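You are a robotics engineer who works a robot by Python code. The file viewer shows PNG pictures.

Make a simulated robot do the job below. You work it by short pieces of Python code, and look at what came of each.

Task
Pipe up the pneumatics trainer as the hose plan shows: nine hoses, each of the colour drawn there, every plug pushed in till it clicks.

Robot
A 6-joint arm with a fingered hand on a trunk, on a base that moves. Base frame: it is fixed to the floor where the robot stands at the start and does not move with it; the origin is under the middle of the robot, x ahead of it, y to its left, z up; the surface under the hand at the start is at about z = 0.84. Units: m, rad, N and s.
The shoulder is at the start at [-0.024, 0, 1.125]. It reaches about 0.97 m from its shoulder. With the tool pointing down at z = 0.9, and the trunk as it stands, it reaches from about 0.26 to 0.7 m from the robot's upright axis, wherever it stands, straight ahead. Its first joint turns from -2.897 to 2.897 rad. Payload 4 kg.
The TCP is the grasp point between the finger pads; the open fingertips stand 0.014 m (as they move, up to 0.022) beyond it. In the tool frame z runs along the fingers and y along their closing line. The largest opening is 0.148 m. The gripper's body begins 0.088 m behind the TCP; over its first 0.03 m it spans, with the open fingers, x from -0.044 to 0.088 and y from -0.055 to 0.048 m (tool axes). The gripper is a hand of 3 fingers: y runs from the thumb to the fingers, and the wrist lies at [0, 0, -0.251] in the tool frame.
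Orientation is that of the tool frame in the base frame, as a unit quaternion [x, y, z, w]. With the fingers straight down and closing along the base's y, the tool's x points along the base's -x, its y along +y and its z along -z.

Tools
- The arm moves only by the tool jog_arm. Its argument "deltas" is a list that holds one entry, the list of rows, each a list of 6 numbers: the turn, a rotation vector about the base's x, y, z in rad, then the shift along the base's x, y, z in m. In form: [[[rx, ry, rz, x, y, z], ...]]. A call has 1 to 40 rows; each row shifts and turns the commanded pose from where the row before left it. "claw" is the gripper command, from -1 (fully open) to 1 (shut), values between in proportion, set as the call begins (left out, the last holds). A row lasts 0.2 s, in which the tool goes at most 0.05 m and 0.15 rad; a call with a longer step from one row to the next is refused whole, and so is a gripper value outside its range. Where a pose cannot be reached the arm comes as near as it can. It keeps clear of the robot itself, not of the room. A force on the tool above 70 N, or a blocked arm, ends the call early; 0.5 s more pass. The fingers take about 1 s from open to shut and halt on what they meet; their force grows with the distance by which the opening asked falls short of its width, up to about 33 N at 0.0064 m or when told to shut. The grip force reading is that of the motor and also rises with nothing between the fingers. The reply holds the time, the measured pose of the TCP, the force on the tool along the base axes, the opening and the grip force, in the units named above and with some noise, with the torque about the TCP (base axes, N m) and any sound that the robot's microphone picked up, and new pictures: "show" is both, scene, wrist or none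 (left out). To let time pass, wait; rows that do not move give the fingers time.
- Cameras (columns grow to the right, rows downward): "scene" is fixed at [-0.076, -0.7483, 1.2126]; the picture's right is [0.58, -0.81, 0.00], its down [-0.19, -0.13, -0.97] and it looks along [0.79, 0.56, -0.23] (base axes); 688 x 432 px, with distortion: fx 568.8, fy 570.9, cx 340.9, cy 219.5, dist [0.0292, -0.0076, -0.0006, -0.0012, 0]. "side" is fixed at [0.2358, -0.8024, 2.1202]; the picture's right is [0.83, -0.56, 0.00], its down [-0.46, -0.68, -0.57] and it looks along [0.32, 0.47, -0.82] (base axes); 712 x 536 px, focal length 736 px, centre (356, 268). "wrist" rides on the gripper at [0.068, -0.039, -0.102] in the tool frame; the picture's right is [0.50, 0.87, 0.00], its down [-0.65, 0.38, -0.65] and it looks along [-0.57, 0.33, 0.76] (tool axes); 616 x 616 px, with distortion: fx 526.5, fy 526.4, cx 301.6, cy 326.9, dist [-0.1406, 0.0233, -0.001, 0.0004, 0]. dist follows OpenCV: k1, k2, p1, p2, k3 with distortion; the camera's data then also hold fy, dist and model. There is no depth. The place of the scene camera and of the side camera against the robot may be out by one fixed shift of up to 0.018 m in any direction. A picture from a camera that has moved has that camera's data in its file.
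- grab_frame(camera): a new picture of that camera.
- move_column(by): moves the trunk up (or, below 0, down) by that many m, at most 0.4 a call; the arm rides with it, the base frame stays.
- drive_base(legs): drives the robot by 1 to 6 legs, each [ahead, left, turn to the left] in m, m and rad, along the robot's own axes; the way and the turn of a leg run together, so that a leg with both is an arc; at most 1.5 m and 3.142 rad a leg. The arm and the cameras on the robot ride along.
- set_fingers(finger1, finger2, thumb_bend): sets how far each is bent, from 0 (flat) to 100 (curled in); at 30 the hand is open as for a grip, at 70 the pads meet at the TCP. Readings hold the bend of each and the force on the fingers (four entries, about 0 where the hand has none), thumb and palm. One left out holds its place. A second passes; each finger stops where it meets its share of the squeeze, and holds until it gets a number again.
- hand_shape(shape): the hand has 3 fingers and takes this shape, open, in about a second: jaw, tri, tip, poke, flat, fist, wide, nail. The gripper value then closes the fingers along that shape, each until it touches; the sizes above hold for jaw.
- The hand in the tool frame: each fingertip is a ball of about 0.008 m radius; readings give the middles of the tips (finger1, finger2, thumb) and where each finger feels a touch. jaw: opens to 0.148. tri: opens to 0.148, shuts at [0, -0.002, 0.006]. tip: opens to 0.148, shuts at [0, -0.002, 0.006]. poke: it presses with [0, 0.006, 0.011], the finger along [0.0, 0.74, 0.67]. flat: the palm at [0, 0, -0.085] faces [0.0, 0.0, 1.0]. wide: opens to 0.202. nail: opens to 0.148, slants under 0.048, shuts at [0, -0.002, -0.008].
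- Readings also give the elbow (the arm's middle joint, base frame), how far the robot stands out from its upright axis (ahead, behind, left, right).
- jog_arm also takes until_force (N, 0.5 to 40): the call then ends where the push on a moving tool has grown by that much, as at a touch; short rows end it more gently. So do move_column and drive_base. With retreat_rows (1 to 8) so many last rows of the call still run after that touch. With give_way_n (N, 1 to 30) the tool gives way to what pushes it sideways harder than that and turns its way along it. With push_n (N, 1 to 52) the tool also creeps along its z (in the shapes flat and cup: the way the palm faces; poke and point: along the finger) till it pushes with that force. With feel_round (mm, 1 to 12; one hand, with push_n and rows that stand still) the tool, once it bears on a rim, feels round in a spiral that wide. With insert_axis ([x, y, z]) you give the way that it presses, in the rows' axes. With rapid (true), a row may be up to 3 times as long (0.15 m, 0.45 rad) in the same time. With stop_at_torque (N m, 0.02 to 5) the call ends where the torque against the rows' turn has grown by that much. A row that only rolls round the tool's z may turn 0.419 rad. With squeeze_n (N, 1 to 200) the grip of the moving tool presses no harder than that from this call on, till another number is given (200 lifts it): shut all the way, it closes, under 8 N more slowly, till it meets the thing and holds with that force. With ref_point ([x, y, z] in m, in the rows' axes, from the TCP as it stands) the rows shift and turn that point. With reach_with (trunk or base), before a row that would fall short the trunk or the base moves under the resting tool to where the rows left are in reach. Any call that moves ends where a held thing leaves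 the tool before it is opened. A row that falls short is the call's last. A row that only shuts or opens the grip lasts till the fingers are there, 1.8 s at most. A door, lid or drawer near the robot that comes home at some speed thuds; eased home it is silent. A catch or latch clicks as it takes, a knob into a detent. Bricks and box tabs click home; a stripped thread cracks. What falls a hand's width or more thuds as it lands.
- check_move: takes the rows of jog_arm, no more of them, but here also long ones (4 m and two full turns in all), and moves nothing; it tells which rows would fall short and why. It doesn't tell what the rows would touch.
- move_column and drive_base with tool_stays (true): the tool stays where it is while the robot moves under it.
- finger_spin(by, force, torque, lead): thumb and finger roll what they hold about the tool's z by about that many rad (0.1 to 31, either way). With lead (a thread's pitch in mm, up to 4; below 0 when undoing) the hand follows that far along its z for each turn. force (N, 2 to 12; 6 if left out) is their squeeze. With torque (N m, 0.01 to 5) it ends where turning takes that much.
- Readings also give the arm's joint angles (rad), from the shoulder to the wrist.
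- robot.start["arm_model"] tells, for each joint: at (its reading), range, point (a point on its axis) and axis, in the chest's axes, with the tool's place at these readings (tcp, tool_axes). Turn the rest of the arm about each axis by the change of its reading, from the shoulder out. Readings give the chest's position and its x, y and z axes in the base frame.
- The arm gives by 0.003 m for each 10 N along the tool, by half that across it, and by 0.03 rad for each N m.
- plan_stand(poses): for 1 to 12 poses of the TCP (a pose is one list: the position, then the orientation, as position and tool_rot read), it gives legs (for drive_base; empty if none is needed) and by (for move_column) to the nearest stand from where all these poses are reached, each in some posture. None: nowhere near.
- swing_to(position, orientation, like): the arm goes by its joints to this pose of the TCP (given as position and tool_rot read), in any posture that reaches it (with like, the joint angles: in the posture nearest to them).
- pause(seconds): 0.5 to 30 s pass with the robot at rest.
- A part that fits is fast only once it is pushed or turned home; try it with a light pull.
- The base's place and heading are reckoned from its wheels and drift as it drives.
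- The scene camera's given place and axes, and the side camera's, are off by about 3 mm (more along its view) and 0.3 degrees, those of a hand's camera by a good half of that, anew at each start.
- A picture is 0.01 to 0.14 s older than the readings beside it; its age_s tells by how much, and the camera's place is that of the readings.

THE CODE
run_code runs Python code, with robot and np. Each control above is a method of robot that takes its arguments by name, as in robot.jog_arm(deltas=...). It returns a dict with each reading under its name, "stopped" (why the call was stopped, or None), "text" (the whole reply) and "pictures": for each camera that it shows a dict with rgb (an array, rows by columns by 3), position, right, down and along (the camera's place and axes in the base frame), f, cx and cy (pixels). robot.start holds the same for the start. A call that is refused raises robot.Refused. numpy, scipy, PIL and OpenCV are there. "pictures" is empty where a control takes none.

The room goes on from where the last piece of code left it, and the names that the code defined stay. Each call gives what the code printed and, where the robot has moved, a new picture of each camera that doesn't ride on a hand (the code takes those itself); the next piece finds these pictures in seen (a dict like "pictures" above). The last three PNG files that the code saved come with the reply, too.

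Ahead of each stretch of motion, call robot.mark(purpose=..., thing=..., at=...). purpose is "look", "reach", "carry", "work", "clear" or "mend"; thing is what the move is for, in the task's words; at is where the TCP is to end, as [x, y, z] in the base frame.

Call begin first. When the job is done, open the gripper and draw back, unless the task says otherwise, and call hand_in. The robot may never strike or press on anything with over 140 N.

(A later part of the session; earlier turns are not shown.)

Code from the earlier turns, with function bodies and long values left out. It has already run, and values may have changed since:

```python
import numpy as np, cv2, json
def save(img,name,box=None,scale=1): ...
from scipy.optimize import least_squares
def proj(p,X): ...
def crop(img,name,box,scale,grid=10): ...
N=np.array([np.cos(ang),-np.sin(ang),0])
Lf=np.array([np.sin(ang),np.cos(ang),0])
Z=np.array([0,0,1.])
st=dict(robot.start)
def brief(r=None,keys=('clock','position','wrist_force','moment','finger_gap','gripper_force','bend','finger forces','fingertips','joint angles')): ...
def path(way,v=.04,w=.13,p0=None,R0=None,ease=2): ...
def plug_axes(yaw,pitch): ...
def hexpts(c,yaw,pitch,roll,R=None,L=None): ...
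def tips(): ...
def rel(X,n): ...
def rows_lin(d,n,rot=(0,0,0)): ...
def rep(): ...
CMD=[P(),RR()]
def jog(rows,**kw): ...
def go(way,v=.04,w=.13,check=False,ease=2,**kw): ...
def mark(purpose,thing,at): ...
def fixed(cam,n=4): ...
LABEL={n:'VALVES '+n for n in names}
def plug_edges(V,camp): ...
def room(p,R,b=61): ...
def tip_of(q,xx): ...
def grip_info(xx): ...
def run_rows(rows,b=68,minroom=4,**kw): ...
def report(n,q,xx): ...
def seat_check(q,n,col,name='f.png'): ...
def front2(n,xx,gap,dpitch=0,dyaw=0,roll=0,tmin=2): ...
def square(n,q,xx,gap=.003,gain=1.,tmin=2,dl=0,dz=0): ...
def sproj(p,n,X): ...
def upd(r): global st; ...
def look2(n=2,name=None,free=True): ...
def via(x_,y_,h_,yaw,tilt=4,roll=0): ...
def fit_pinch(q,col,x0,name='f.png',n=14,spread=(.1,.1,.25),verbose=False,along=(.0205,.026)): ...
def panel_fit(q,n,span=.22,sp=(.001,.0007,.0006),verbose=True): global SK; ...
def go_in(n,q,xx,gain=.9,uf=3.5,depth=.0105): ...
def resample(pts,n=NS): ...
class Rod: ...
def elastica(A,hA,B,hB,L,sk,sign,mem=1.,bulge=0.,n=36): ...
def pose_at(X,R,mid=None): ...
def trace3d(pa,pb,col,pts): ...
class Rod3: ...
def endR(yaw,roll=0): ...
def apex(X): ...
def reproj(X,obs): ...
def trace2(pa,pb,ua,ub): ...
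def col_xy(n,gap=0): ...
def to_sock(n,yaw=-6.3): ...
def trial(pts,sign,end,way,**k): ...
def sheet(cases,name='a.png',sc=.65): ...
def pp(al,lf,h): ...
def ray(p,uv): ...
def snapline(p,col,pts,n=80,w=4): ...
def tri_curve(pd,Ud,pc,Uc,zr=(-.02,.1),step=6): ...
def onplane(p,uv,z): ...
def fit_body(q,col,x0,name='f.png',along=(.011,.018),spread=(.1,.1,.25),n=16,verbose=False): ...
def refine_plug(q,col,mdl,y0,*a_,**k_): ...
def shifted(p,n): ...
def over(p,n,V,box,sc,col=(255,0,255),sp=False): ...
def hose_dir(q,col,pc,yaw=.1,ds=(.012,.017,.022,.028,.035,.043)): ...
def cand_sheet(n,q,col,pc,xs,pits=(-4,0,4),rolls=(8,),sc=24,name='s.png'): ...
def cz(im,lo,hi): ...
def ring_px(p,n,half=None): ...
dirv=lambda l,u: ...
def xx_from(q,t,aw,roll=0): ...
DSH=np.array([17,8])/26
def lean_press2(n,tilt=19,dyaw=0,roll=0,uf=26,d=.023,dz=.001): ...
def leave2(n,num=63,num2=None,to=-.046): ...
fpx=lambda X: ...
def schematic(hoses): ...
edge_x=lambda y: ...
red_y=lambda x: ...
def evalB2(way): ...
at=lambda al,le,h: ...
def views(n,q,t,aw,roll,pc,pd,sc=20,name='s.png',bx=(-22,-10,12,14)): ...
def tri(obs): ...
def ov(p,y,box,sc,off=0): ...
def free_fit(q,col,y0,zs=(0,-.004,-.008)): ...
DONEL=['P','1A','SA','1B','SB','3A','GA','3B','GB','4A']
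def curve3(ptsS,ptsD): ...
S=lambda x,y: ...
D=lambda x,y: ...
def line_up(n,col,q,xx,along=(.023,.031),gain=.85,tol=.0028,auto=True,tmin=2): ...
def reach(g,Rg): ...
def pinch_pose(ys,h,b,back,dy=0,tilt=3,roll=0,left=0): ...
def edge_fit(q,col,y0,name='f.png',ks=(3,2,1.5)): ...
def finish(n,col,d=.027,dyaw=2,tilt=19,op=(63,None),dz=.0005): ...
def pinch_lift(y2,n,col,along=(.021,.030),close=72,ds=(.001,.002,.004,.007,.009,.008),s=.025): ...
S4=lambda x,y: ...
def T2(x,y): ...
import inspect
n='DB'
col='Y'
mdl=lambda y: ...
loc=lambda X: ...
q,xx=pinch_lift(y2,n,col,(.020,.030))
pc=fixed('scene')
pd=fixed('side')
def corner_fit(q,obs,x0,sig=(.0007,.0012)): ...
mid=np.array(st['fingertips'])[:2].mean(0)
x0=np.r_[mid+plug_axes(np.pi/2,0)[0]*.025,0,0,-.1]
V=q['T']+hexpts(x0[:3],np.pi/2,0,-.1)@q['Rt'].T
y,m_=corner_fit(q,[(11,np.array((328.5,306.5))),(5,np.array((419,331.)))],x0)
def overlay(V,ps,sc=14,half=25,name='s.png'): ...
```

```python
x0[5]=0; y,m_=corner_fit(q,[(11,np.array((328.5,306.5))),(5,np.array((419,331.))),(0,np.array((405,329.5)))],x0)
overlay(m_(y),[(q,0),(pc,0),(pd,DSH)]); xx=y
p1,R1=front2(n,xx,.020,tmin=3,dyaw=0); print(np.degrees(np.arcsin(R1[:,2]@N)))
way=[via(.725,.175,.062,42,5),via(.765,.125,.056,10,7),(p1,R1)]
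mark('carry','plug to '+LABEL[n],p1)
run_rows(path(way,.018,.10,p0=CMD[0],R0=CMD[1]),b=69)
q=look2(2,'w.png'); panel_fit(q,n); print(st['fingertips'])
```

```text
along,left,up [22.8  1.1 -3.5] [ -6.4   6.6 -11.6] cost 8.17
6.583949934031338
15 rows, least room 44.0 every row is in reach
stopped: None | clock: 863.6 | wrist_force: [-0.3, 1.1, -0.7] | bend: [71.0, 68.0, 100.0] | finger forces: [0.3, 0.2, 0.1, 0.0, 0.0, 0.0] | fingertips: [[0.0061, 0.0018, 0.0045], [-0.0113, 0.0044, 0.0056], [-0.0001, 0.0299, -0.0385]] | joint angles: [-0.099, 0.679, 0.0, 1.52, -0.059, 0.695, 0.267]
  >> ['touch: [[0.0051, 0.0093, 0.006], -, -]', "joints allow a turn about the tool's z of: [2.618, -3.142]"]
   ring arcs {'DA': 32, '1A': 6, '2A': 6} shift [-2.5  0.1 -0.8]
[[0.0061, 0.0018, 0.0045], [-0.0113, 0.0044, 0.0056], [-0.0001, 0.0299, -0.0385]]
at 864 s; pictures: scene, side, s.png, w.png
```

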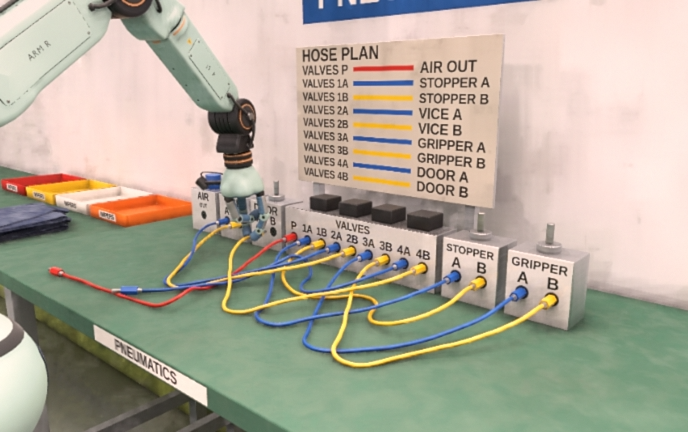

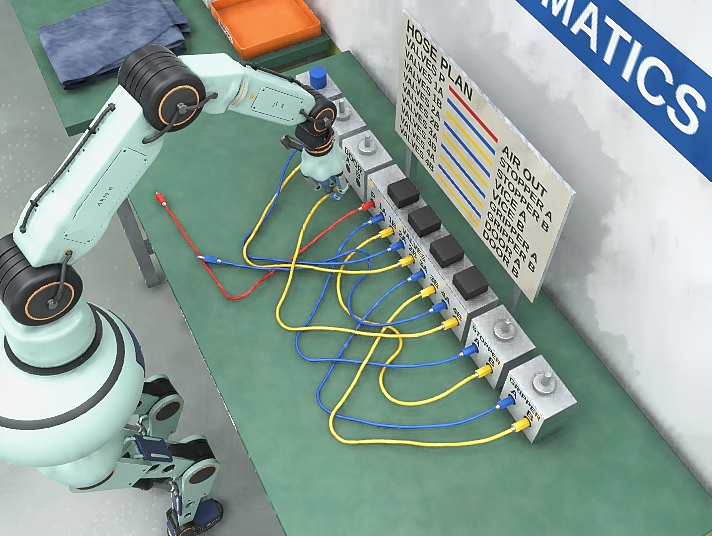

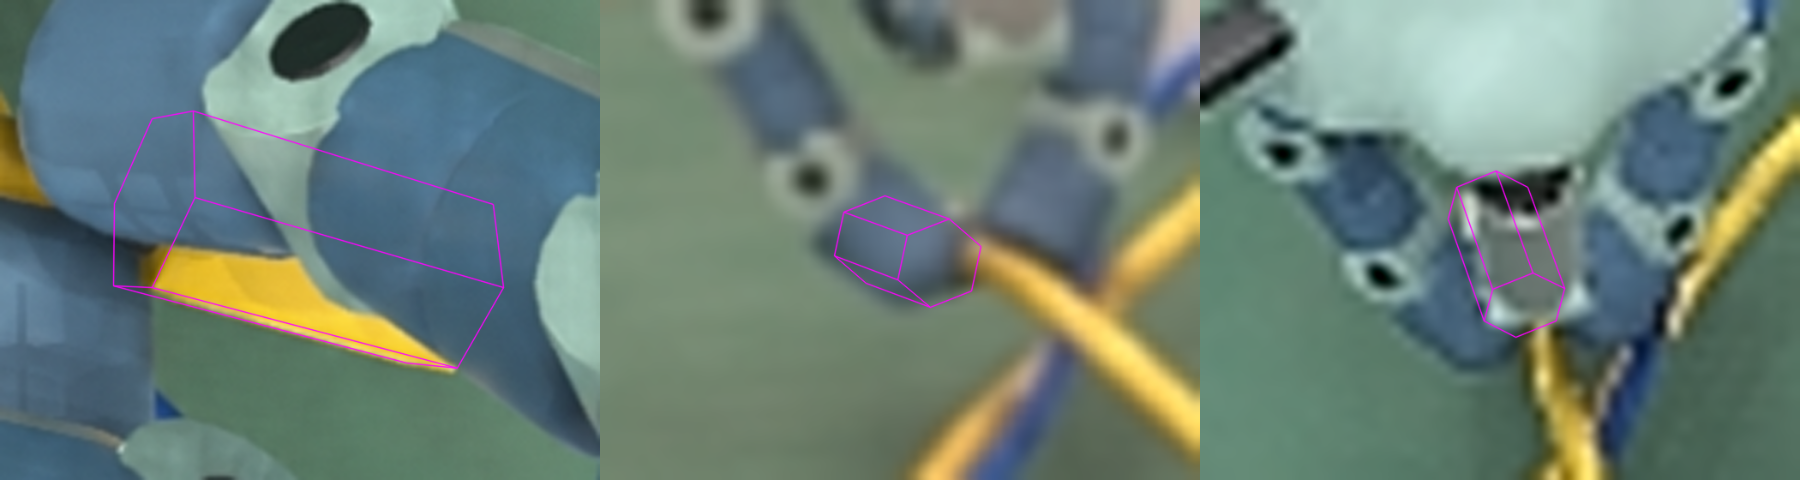

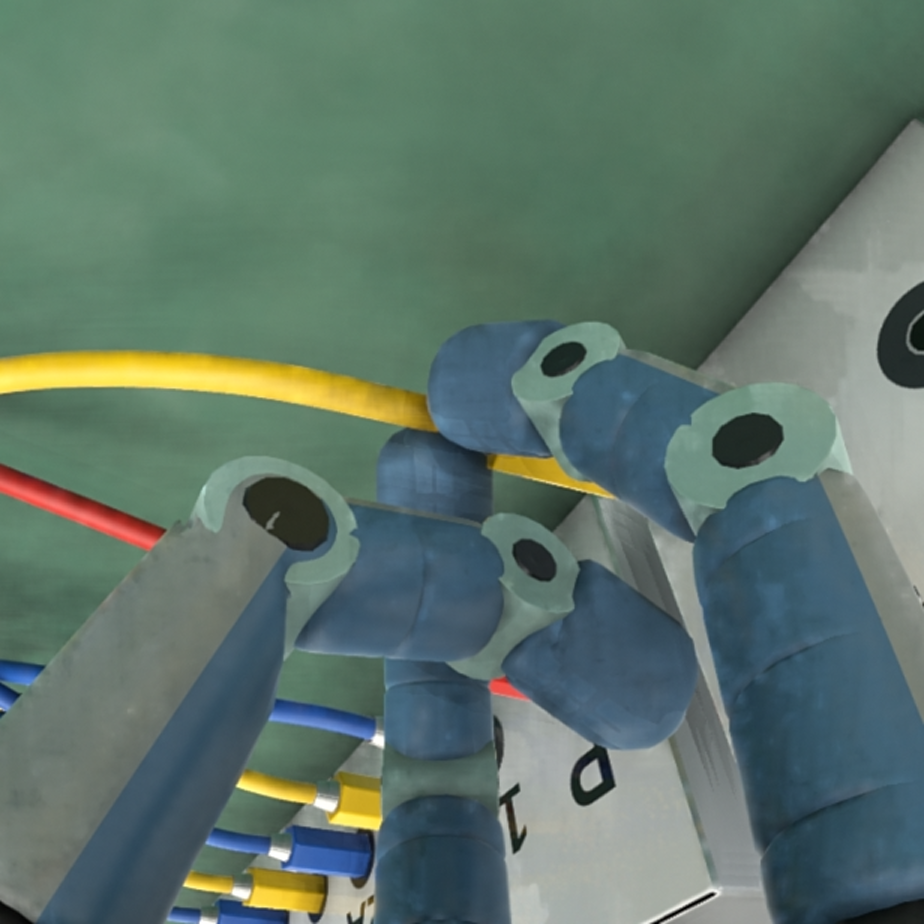

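```python
pc=fixed('scene',6); pd=fixed('side',6)
save(np.hstack([crop(pc['rgb'],None,(235,210,285,255),14,5)[:630],crop(pd['rgb'],None,(320,170,370,215),14,5)[:630]]),'s.png')
save(crop(q['rgb'],None,(270,240,450,370),6,10),'d.png'); rep()
```

```text
   tips rel [-70.9  -5.4   7.7] thumb [-49.5  -3.2  54.1] F(N,L,Z) [-0.4  1.1 -0.7]
at 864 s; pictures: s.png, d.png
```

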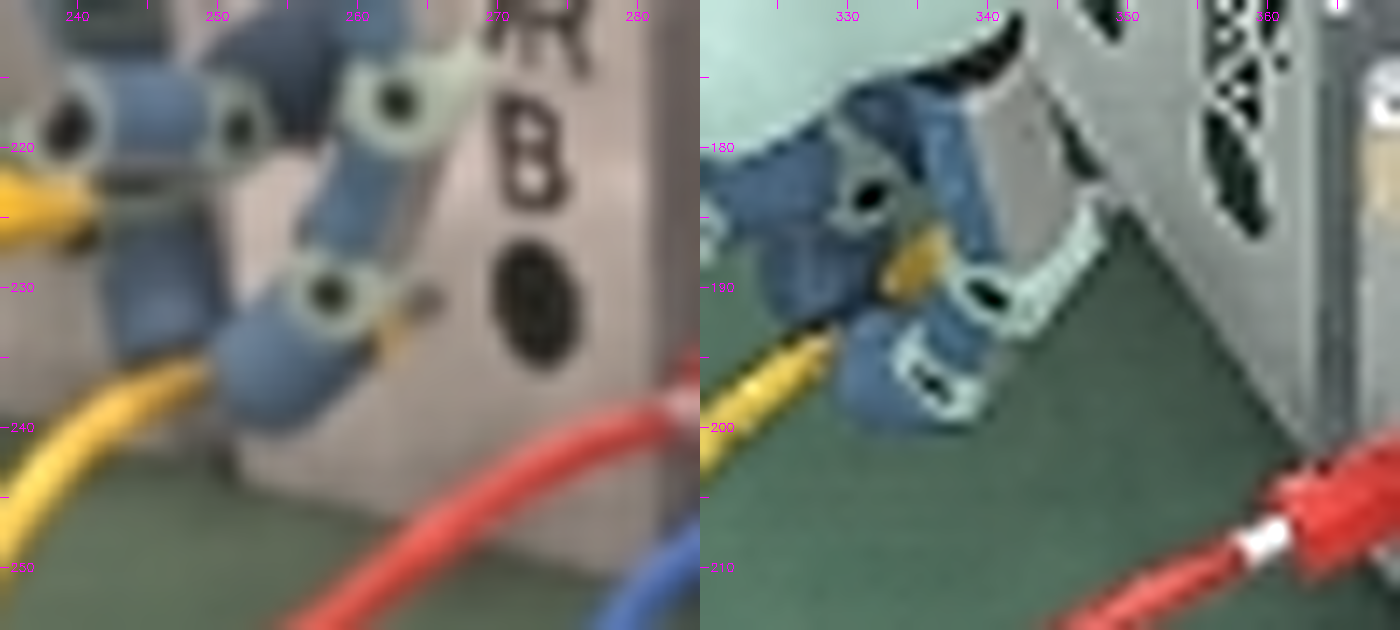

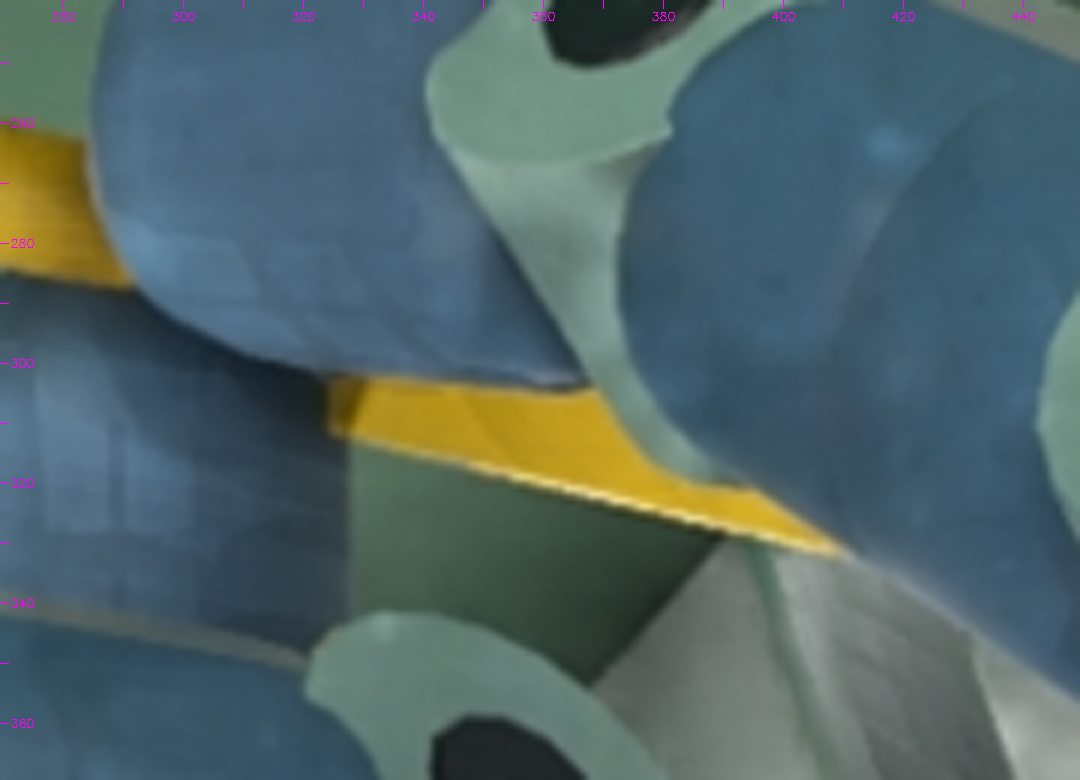

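```python
def multi_fit(q,n,x0,v11,line,pin_s=None,pin_d=None,extra=None,sig=(.0007,.0015),show=True):
    Rt,T=q['Rt'],q['T']; mid=np.array(q['st']['fingertips'])[:2].mean(0)
    mdl=lambda y: T+hexpts(y[:3],np.pi/2+y[3],y[4],y[5])@Rt.T
    def f(y):
        uv=proj(q,mdl(y)); ax=plug_axes(np.pi/2+y[3],y[4]); d=y[:3]-mid; t,aw=tip_of(q,y); r=[]
        r+=list((uv[11]-v11)/.6); e=uv[5]-uv[11]; e/=np.linalg.norm(e); r.append(np.cross(e,np.array(line)-uv[11])/.7)
        e0=uv[0]-uv[6]; e0/=np.linalg.norm(e0); r.append((np.cross(e0,np.array(line)-uv[6]))/1.5)
        if pin_s is not None: r+=list((sproj(pc,n,t-aw*.003)[0]-pin_s)/.25)
        if pin_d is not None: r+=list((proj(pd,t-aw*.003)[0]+DSH-pin_d)/.4)
        if extra: r+=list(extra(y,t,aw))
        return np.r_[r,d@ax[1]/sig[0],(d@ax[2])/sig[1],(d@ax[0]-.024)/.004,(y[5]-x0[5])/.15]
    o=least_squares(f,x0,x_scale=[.001]*3+[.03]*3); y=o.x; ax=plug_axes(np.pi/2+y[3],y[4]); d=y[:3]-mid
    print('along,left,up',(np.array([d@ax[0],-d@ax[1],-d@ax[2]])*1e3).round(1),np.degrees(y[3:]).round(1),'cost',round(o.cost,2),o.fun.round(1))
    C=np.linalg.inv(o.jac.T@o.jac); J=np.array([(rel(tip_of(q,y+np.eye(6)[i]*1e-5)[0],n)-rel(tip_of(q,y)[0],n))/1e-5 for i in range(6)]).T; print('   tip sd',(np.sqrt(np.diag(J@C@J.T))*1e3).round(1))
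    report(n,q,y); return y,mdl
import warnings; warnings.filterwarnings('ignore')
y,m_=multi_fit(q,n,xx,np.array((327.5,311.5)),(410,331.),pin_s=np.array((264.6,230.8)))
t,aw=tip_of(q,y); V=views(n,q,t,aw,0,pc,pd,sc=16,bx=(-34,-12,8,16)); overlay(m_(y),[(q,0),(pc,0),(pd,DSH)],name='d.png')
```

```text
along,left,up [21.7  0.3 -2.5] [-9.1  5.  -8.7] cost 2.35 [ 0.2  0.1 -0.2 -0.5 -0.9  0.5 -0.4  1.6 -0.6  0.3]
   tip sd [0.4 0.5 0.5]
tip rel DB [-19.5   3.4   4.8] meets face at [6.4 5.3] dir left,up deg [8.6 1.6] room 44.4
   grip along,below 21.7 2.5
   px per mm: Z [-0.2 -6.9] L [-4.7 -1.2] N [ 5.4 -1.3] tip ball at (np.int64(430), np.int64(198))
   px per mm: Z [-0.1 -4.8] L [-3.4 -4.8] N [ 6.4 -2.5] tip ball at (np.int64(405), np.int64(226))
at 864 s; pictures: s.png, f.png, d.png
```

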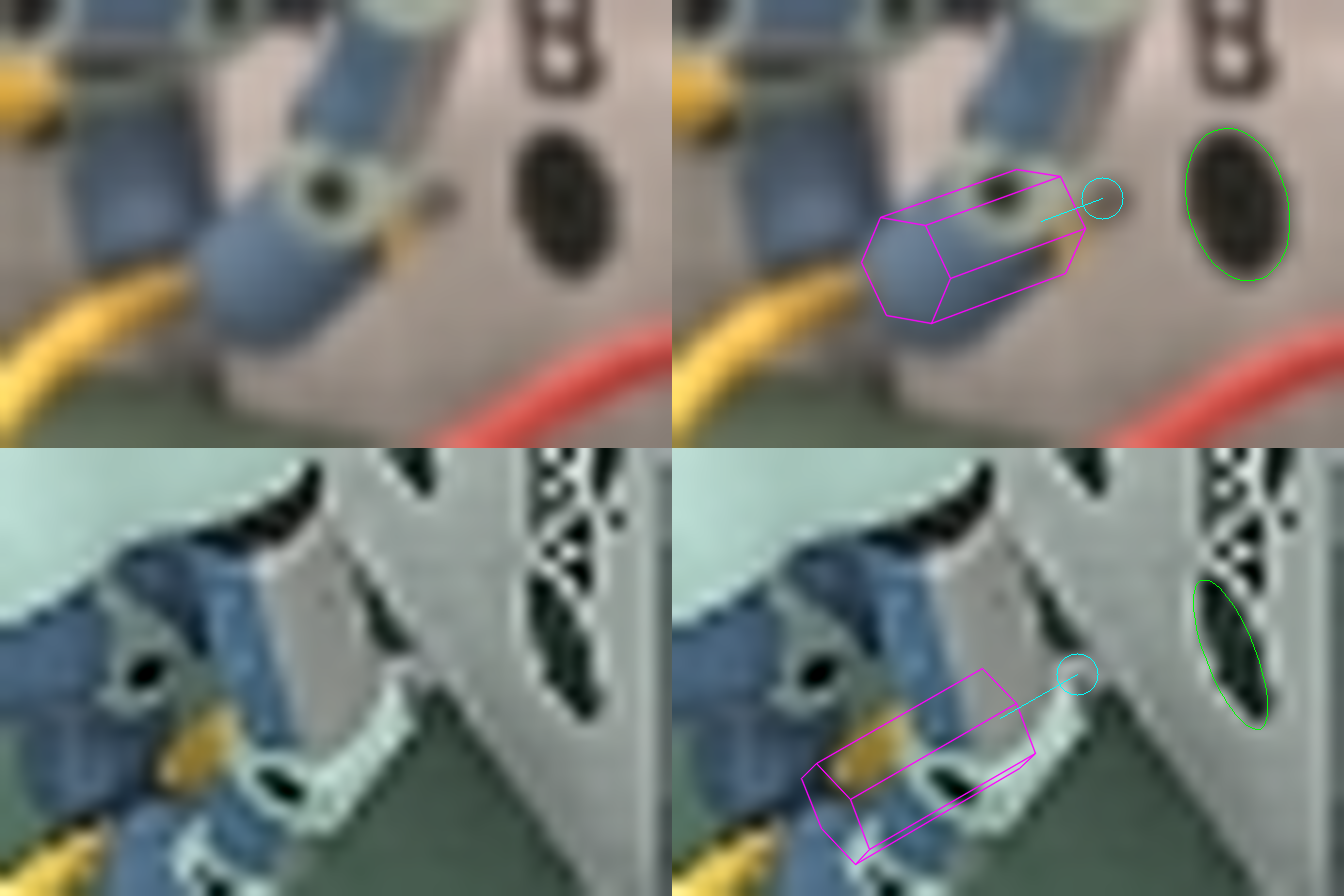

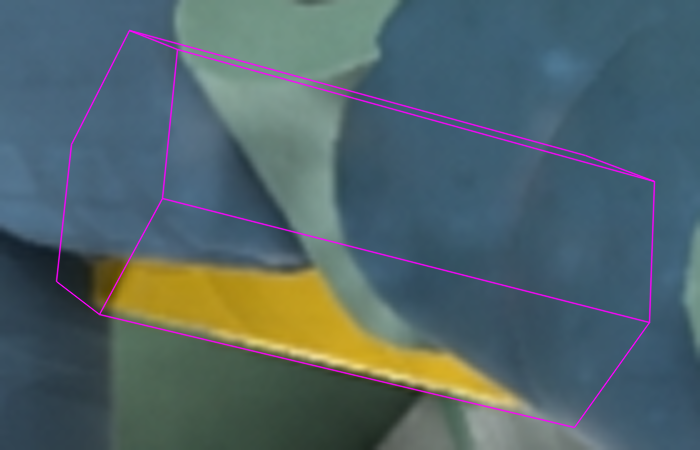

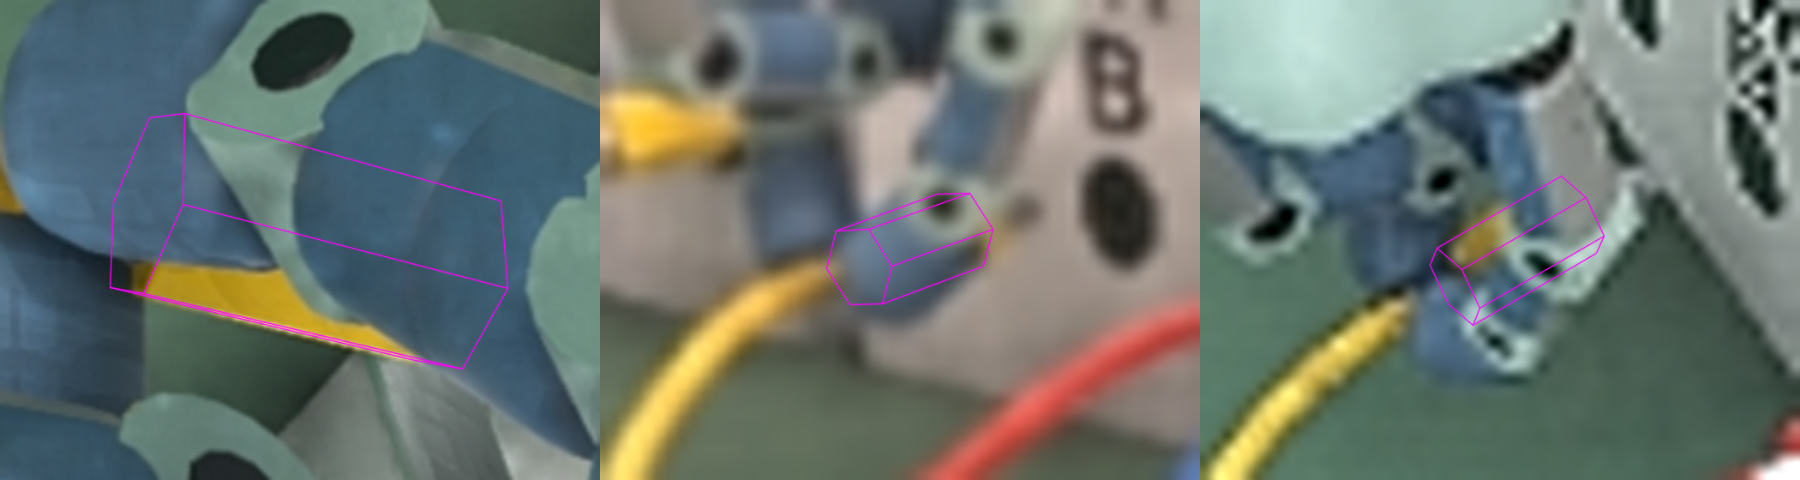

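```python
xx=y
p1,R1=square(n,q,xx,gap=.005,gain=.95,tmin=3); print(room(p1,R1,69)); mark('carry','plug to '+LABEL[n],p1)
go([(p1,R1)],.008,.06)
q=look2(3,'w.png'); panel_fit(q,n); rep(); print(st['fingertips'])
pc=fixed('scene',6); pd=fixed('side',6)
report(n,q,xx); t,aw=tip_of(q,xx); V=views(n,q,t,aw,0,pc,pd,sc=18,bx=(-28,-12,10,14))
save(crop(q['rgb'],None,(270,240,450,370),6,10),'d.png')
```

```text
(np.float64(28.8), 24)
   ring arcs {'DA': 47, '1A': 18} shift [-2.7  0.3 -0.9]
   tips rel [-56.5  -4.9   3.3] thumb [-34.3  -4.1  49.7] F(N,L,Z) [ 0.  -0.1 -0.4]
[[0.0046, 0.0033, 0.0051], [-0.0124, 0.0044, 0.0063], [-0.0001, 0.0299, -0.0385]]
tip rel DB [-4.9 -0.7  0.5] meets face at [-0.6  0.5] dir left,up deg [0.7 0.2] room 29.3
   grip along,below 21.1 2.5
   px per mm: Z [-0.2 -7.7] L [-5.3 -1.3] N [ 6.  -1.5] tip ball at (np.int64(485), np.int64(239))
   px per mm: Z [ 0.  -5.4] L [-3.8 -5.4] N [ 7.2 -2.9] tip ball at (np.int64(464), np.int64(256))
at 865 s; pictures: scene, side, s.png, f.png, d.png
```

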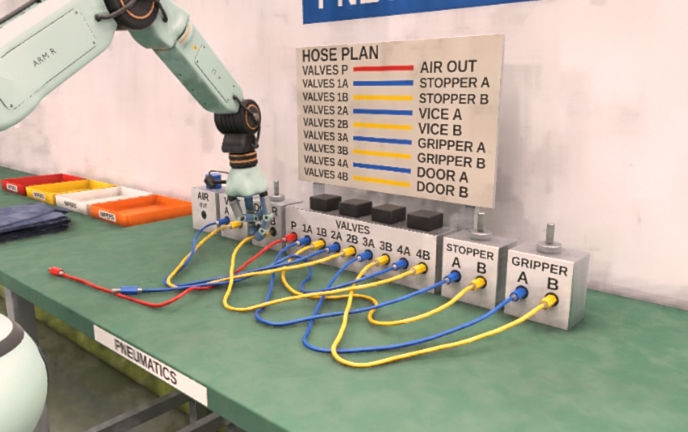

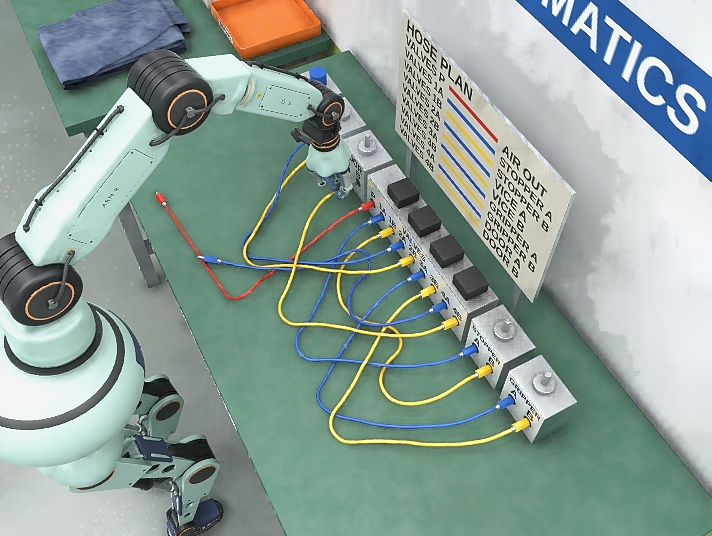

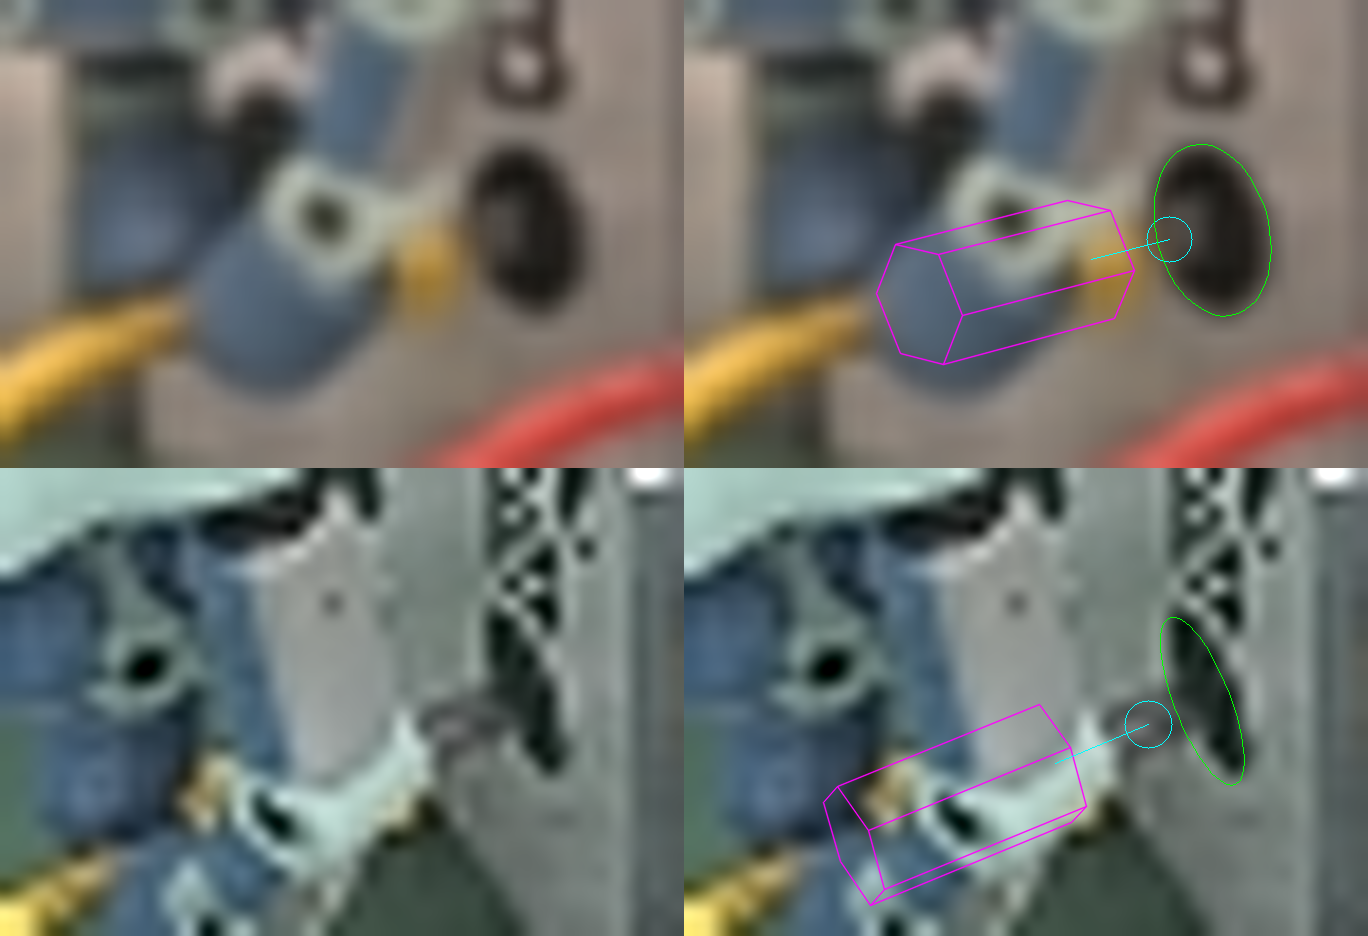

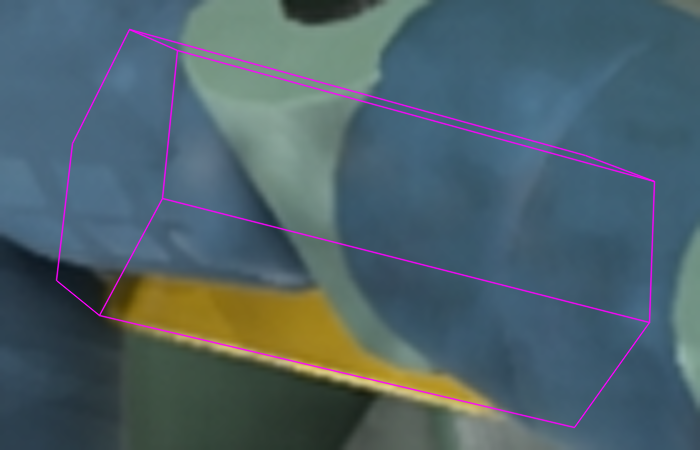

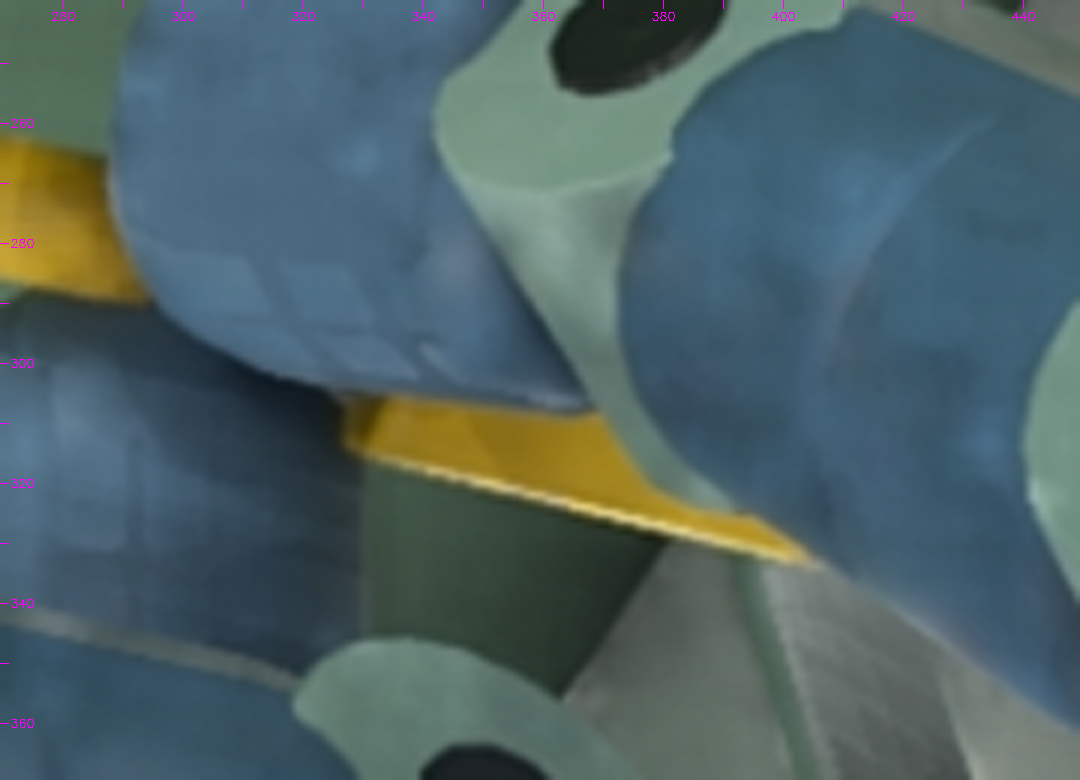

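```python
t,aw=tip_of(q,xx); b0=t-aw*.003
ps=sproj(pc,n,b0)[0]+np.array([6,-5])/18; pdd=proj(pd,b0)[0]+DSH+np.array([5,-2])/18
y,m_=multi_fit(q,n,xx,np.array((330,314.6)),(404,332.6),pin_s=ps,pin_d=pdd); xx=y
dep=go_in(n,q,xx)
q=look2(3,'w.png',free=False); pc=fixed('scene',6); pd=fixed('side',6)
report(n,q,xx); t,aw=tip_of(q,xx); V=views(n,q,t,aw,0,pc,pd,sc=18,bx=(-28,-12,10,14))
```

```text
along,left,up [22.   0.8 -1.8] [-9.7  4.4 -9.6] cost 1.96 [-0.2  0.5  0.5 -0.3  0.3 -0.1  0.4 -0.2 -1.1  1.2 -0.5 -0.1]
   tip sd [0.4 0.4 0.4]
tip rel DB [-3.9 -1.1  1.1] meets face at [-1.   1.2] dir left,up deg [1.3 0.7] room 29.3
   grip along,below 22.0 1.9
stopped: stopped in row 7: the force on the tool changed by as much as was asked; the commanded pose now lies on the row's line, as far along as the tool got | clock: 867.2 | wrist_force: [-3.2, 0.3, -0.9] | bend: [71.0, 68.0, 100.0] | finger forces: [2.6, 0.5, 0.0, 0.0, 0.0, 0.1] | fingertips: [[0.0046, 0.0033, 0.0051], [-0.011, 0.0047, 0.007], [0.0005, 0.0282, -0.0395]]
  >> ['touch: [[0.0066, 0.0087, 0.0088], [-0.0088, 0.0114, 0.0077], -]', "joints allow a turn about the tool's z of: [2.618, -3.316]", "stopped in row 7: the force on the tool changed by as much as was asked; the commanded pose now lies on the row's line, as far along as the tool got"]
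   tips rel [-44.9  -1.9   3.2] thumb [-24.6  -0.9  50.8] F(N,L,Z) [-3.2 -0.1 -0.9]
   depth by travel 7.6
tip rel DB [6.8 1.4 0.9] meets face at [1.2 0.8] dir left,up deg [1.3 0.7] room 18.5
   grip along,below 21.7 1.5
   px per mm: Z [-0.2 -7.7] L [-5.3 -1.3] N [ 5.9 -1.5] tip ball at (np.int64(544), np.int64(216))
   px per mm: Z [ 0.  -5.4] L [-3.8 -5.4] N [ 7.1 -2.8] tip ball at (np.int64(540), np.int64(210))
at 867 s; pictures: scene, side, w.png, s.png, f.png
```

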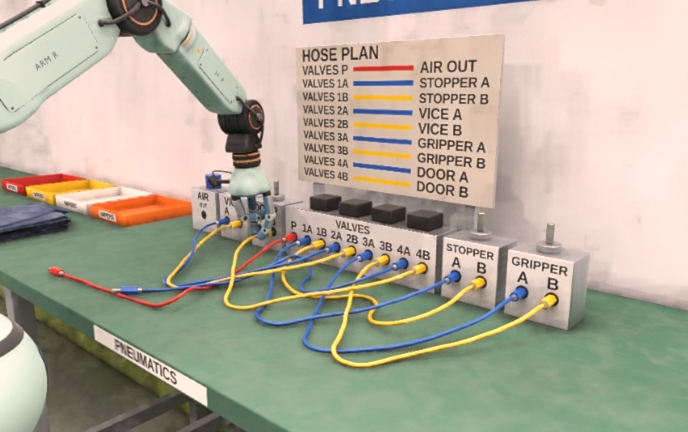

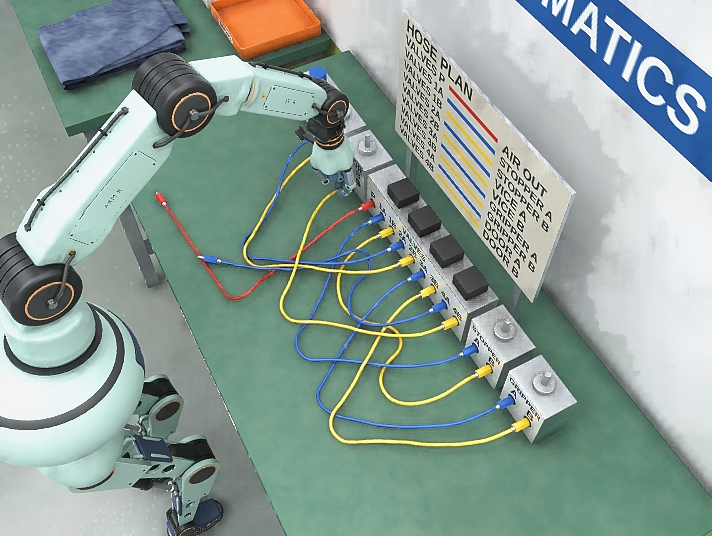

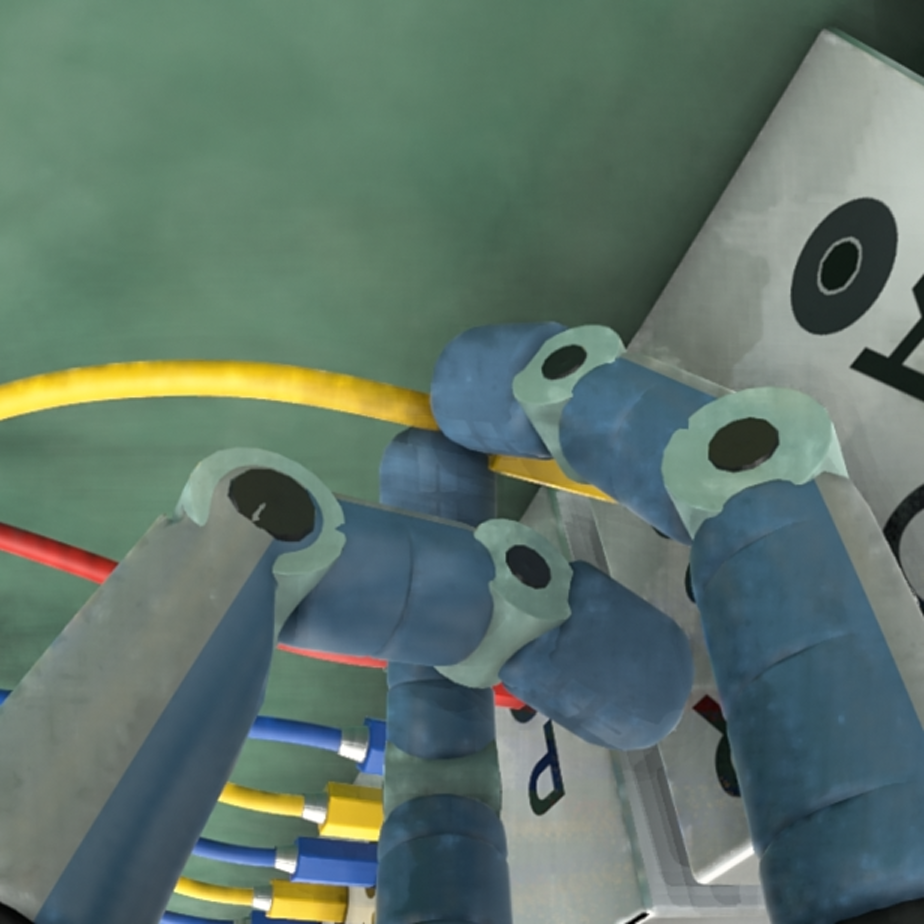

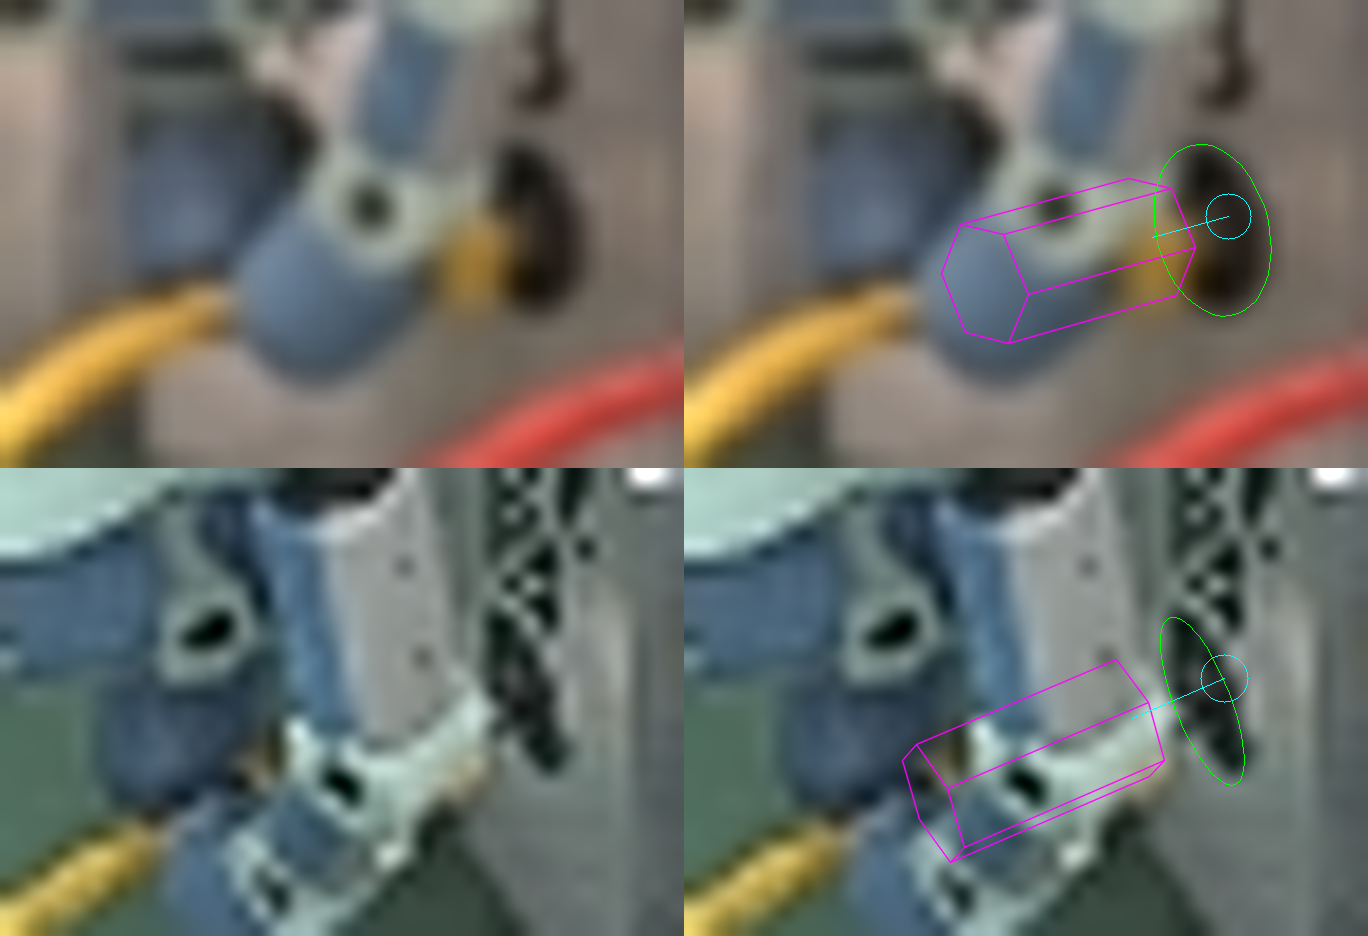

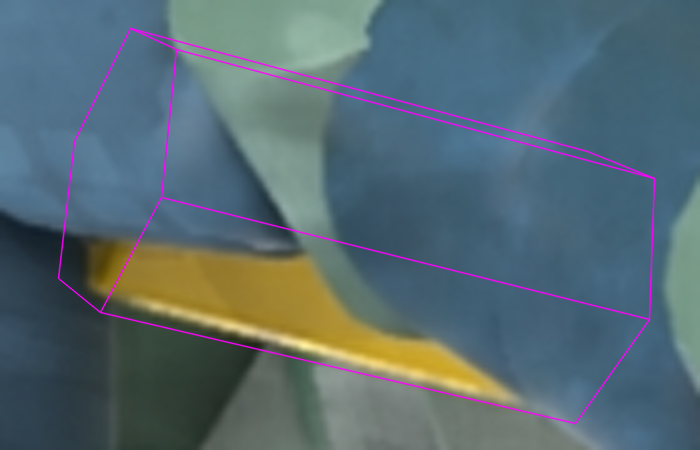

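```python
ok,q=finish(n,col,d=.0215,dyaw=-3,dz=.0012)
```

```text
room at end (np.float64(13.5), 24)
stopped: stopped in row 5: the held thing left the tool; the commanded pose is now the measured one | clock: 868.5 | wrist_force: [0.7, -1.7, 0.2] | bend: [70.0, 70.0, 100.0] | finger forces: [0.0, 1.1, 0.1, 0.0, 0.0, 0.0] | fingertips: [[0.01, 0.0022, 0.0052], [-0.0074, 0.0031, 0.006], [0.0005, 0.0282, -0.0395]]
  >> ['touch: [-, [-0.0053, 0.0096, 0.0082], -]', "joints allow a turn about the tool's z of: [2.443, -3.491]", 'stopped in row 5: the held thing left the tool; the commanded pose is now the measured one']
   tips rel [-43.7   1.8   0.3] thumb [-31.2  -0.1  50.6] F(N,L,Z) [ 0.9 -1.6  0.2]
snap False
at 872 s; pictures: scene, side, w.png
```

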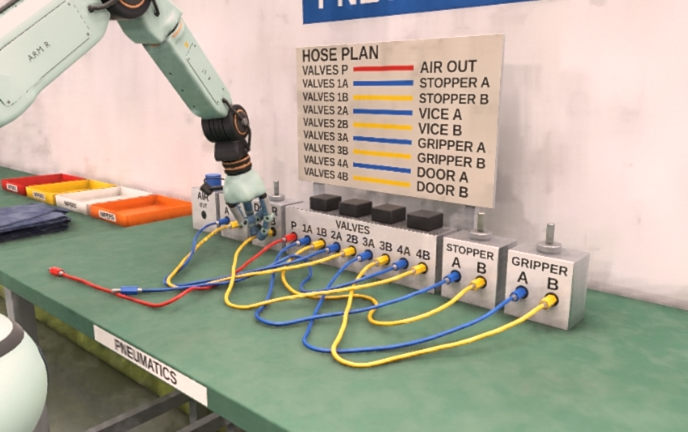

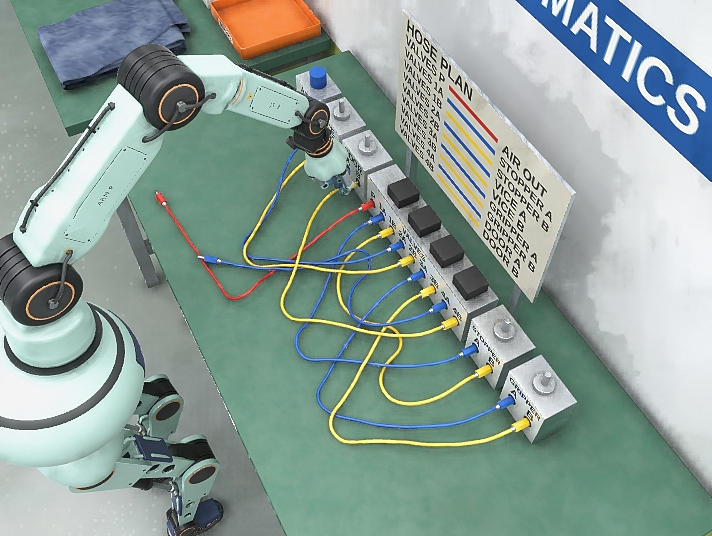

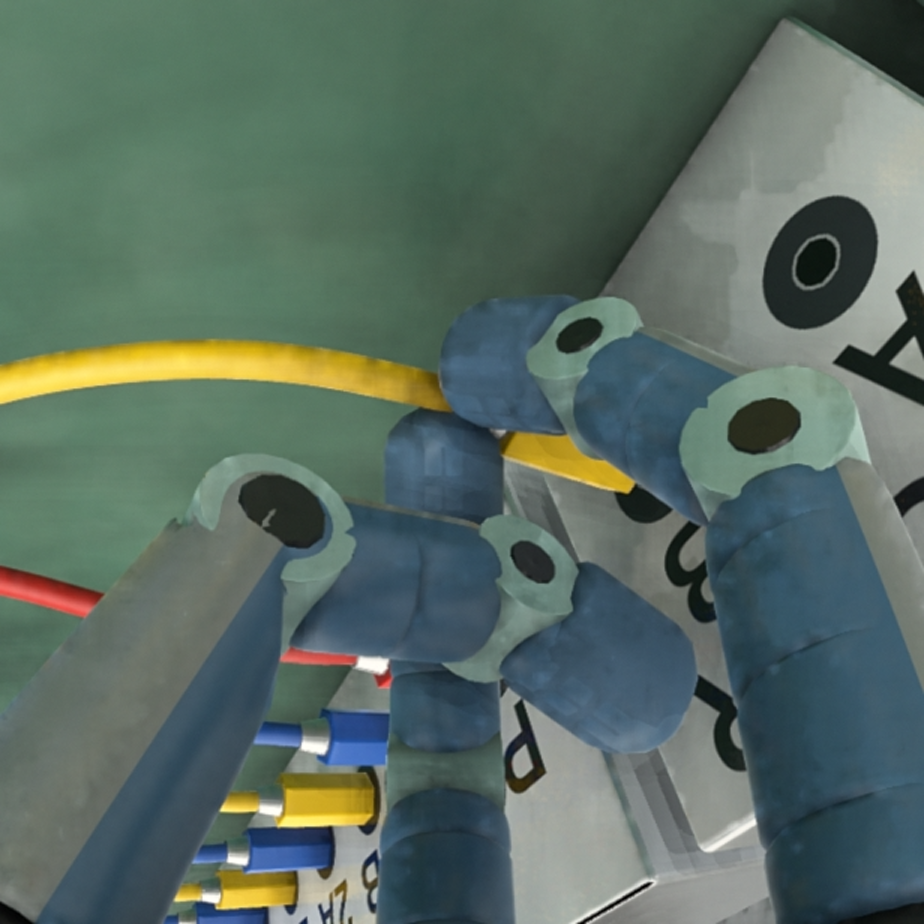

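```python
def push_home(n,col,d=.0205,dz=0.):
    t=rel(tips()[:2].mean(0),n); lev=-(Lf*t[1]+Z*(t[2]-dz))*.6
    mark('work','plug into '+LABEL[n],CMD[0]+N*.011); print(room(CMD[0]+N*.014,CMD[1],69))
    rows=rows_lin(N*.003+lev,1)+rows_lin(N*(d-.003),int(np.ceil((d-.003)/.0027)))+[[0]*6]
    r=jog(rows,until_force=26); brief(keys=('clock','wrist_force','bend','finger forces','fingertips')); rep(); sn='snap' in r['text']; print('snap',sn)
    if sn:
        leave2(n); q=look2(2,'w.png'); DONEL.append(n)
        try: seat_check(q,n,col)
        except Exception as e: print(e)
    else:
        q=look2(2,'w.png',free=False); print([(rel(t_,n)*1e3).round(1) for t_ in tips()])
    return sn,q
sn,q=push_home(n,col,.0205,dz=.0005)
```

```text
(np.float64(11.0), 24)
stopped: None | clock: 874.5 | wrist_force: [-18.2, -0.1, 2.5] | bend: [73.0, 72.0, 100.0] | finger forces: [4.6, 11.0, 0.1, 0.1, 0.0, 0.0] | fingertips: [[0.0083, -0.0073, 0.0026], [-0.0084, -0.0057, 0.0032], [0.0001, 0.0283, -0.0382]]
  >> ['touch: [[0.0069, -0.0012, 0.0043], [-0.0071, 0.0001, 0.0048], -]', "joints allow a turn about the tool's z of: [2.443, -3.316]"]
   tips rel [-38.5  -0.6   1.8] thumb [-15.5  -2.2  50.5] F(N,L,Z) [-18.1  -2.1   2.5]
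snap False
[array([-38.7,   7.8,   1.9]), array([-38.3,  -9. ,   1.7]), array([-15.5,  -2.2,  50.5])]
at 875 s; pictures: scene, side, w.png
```

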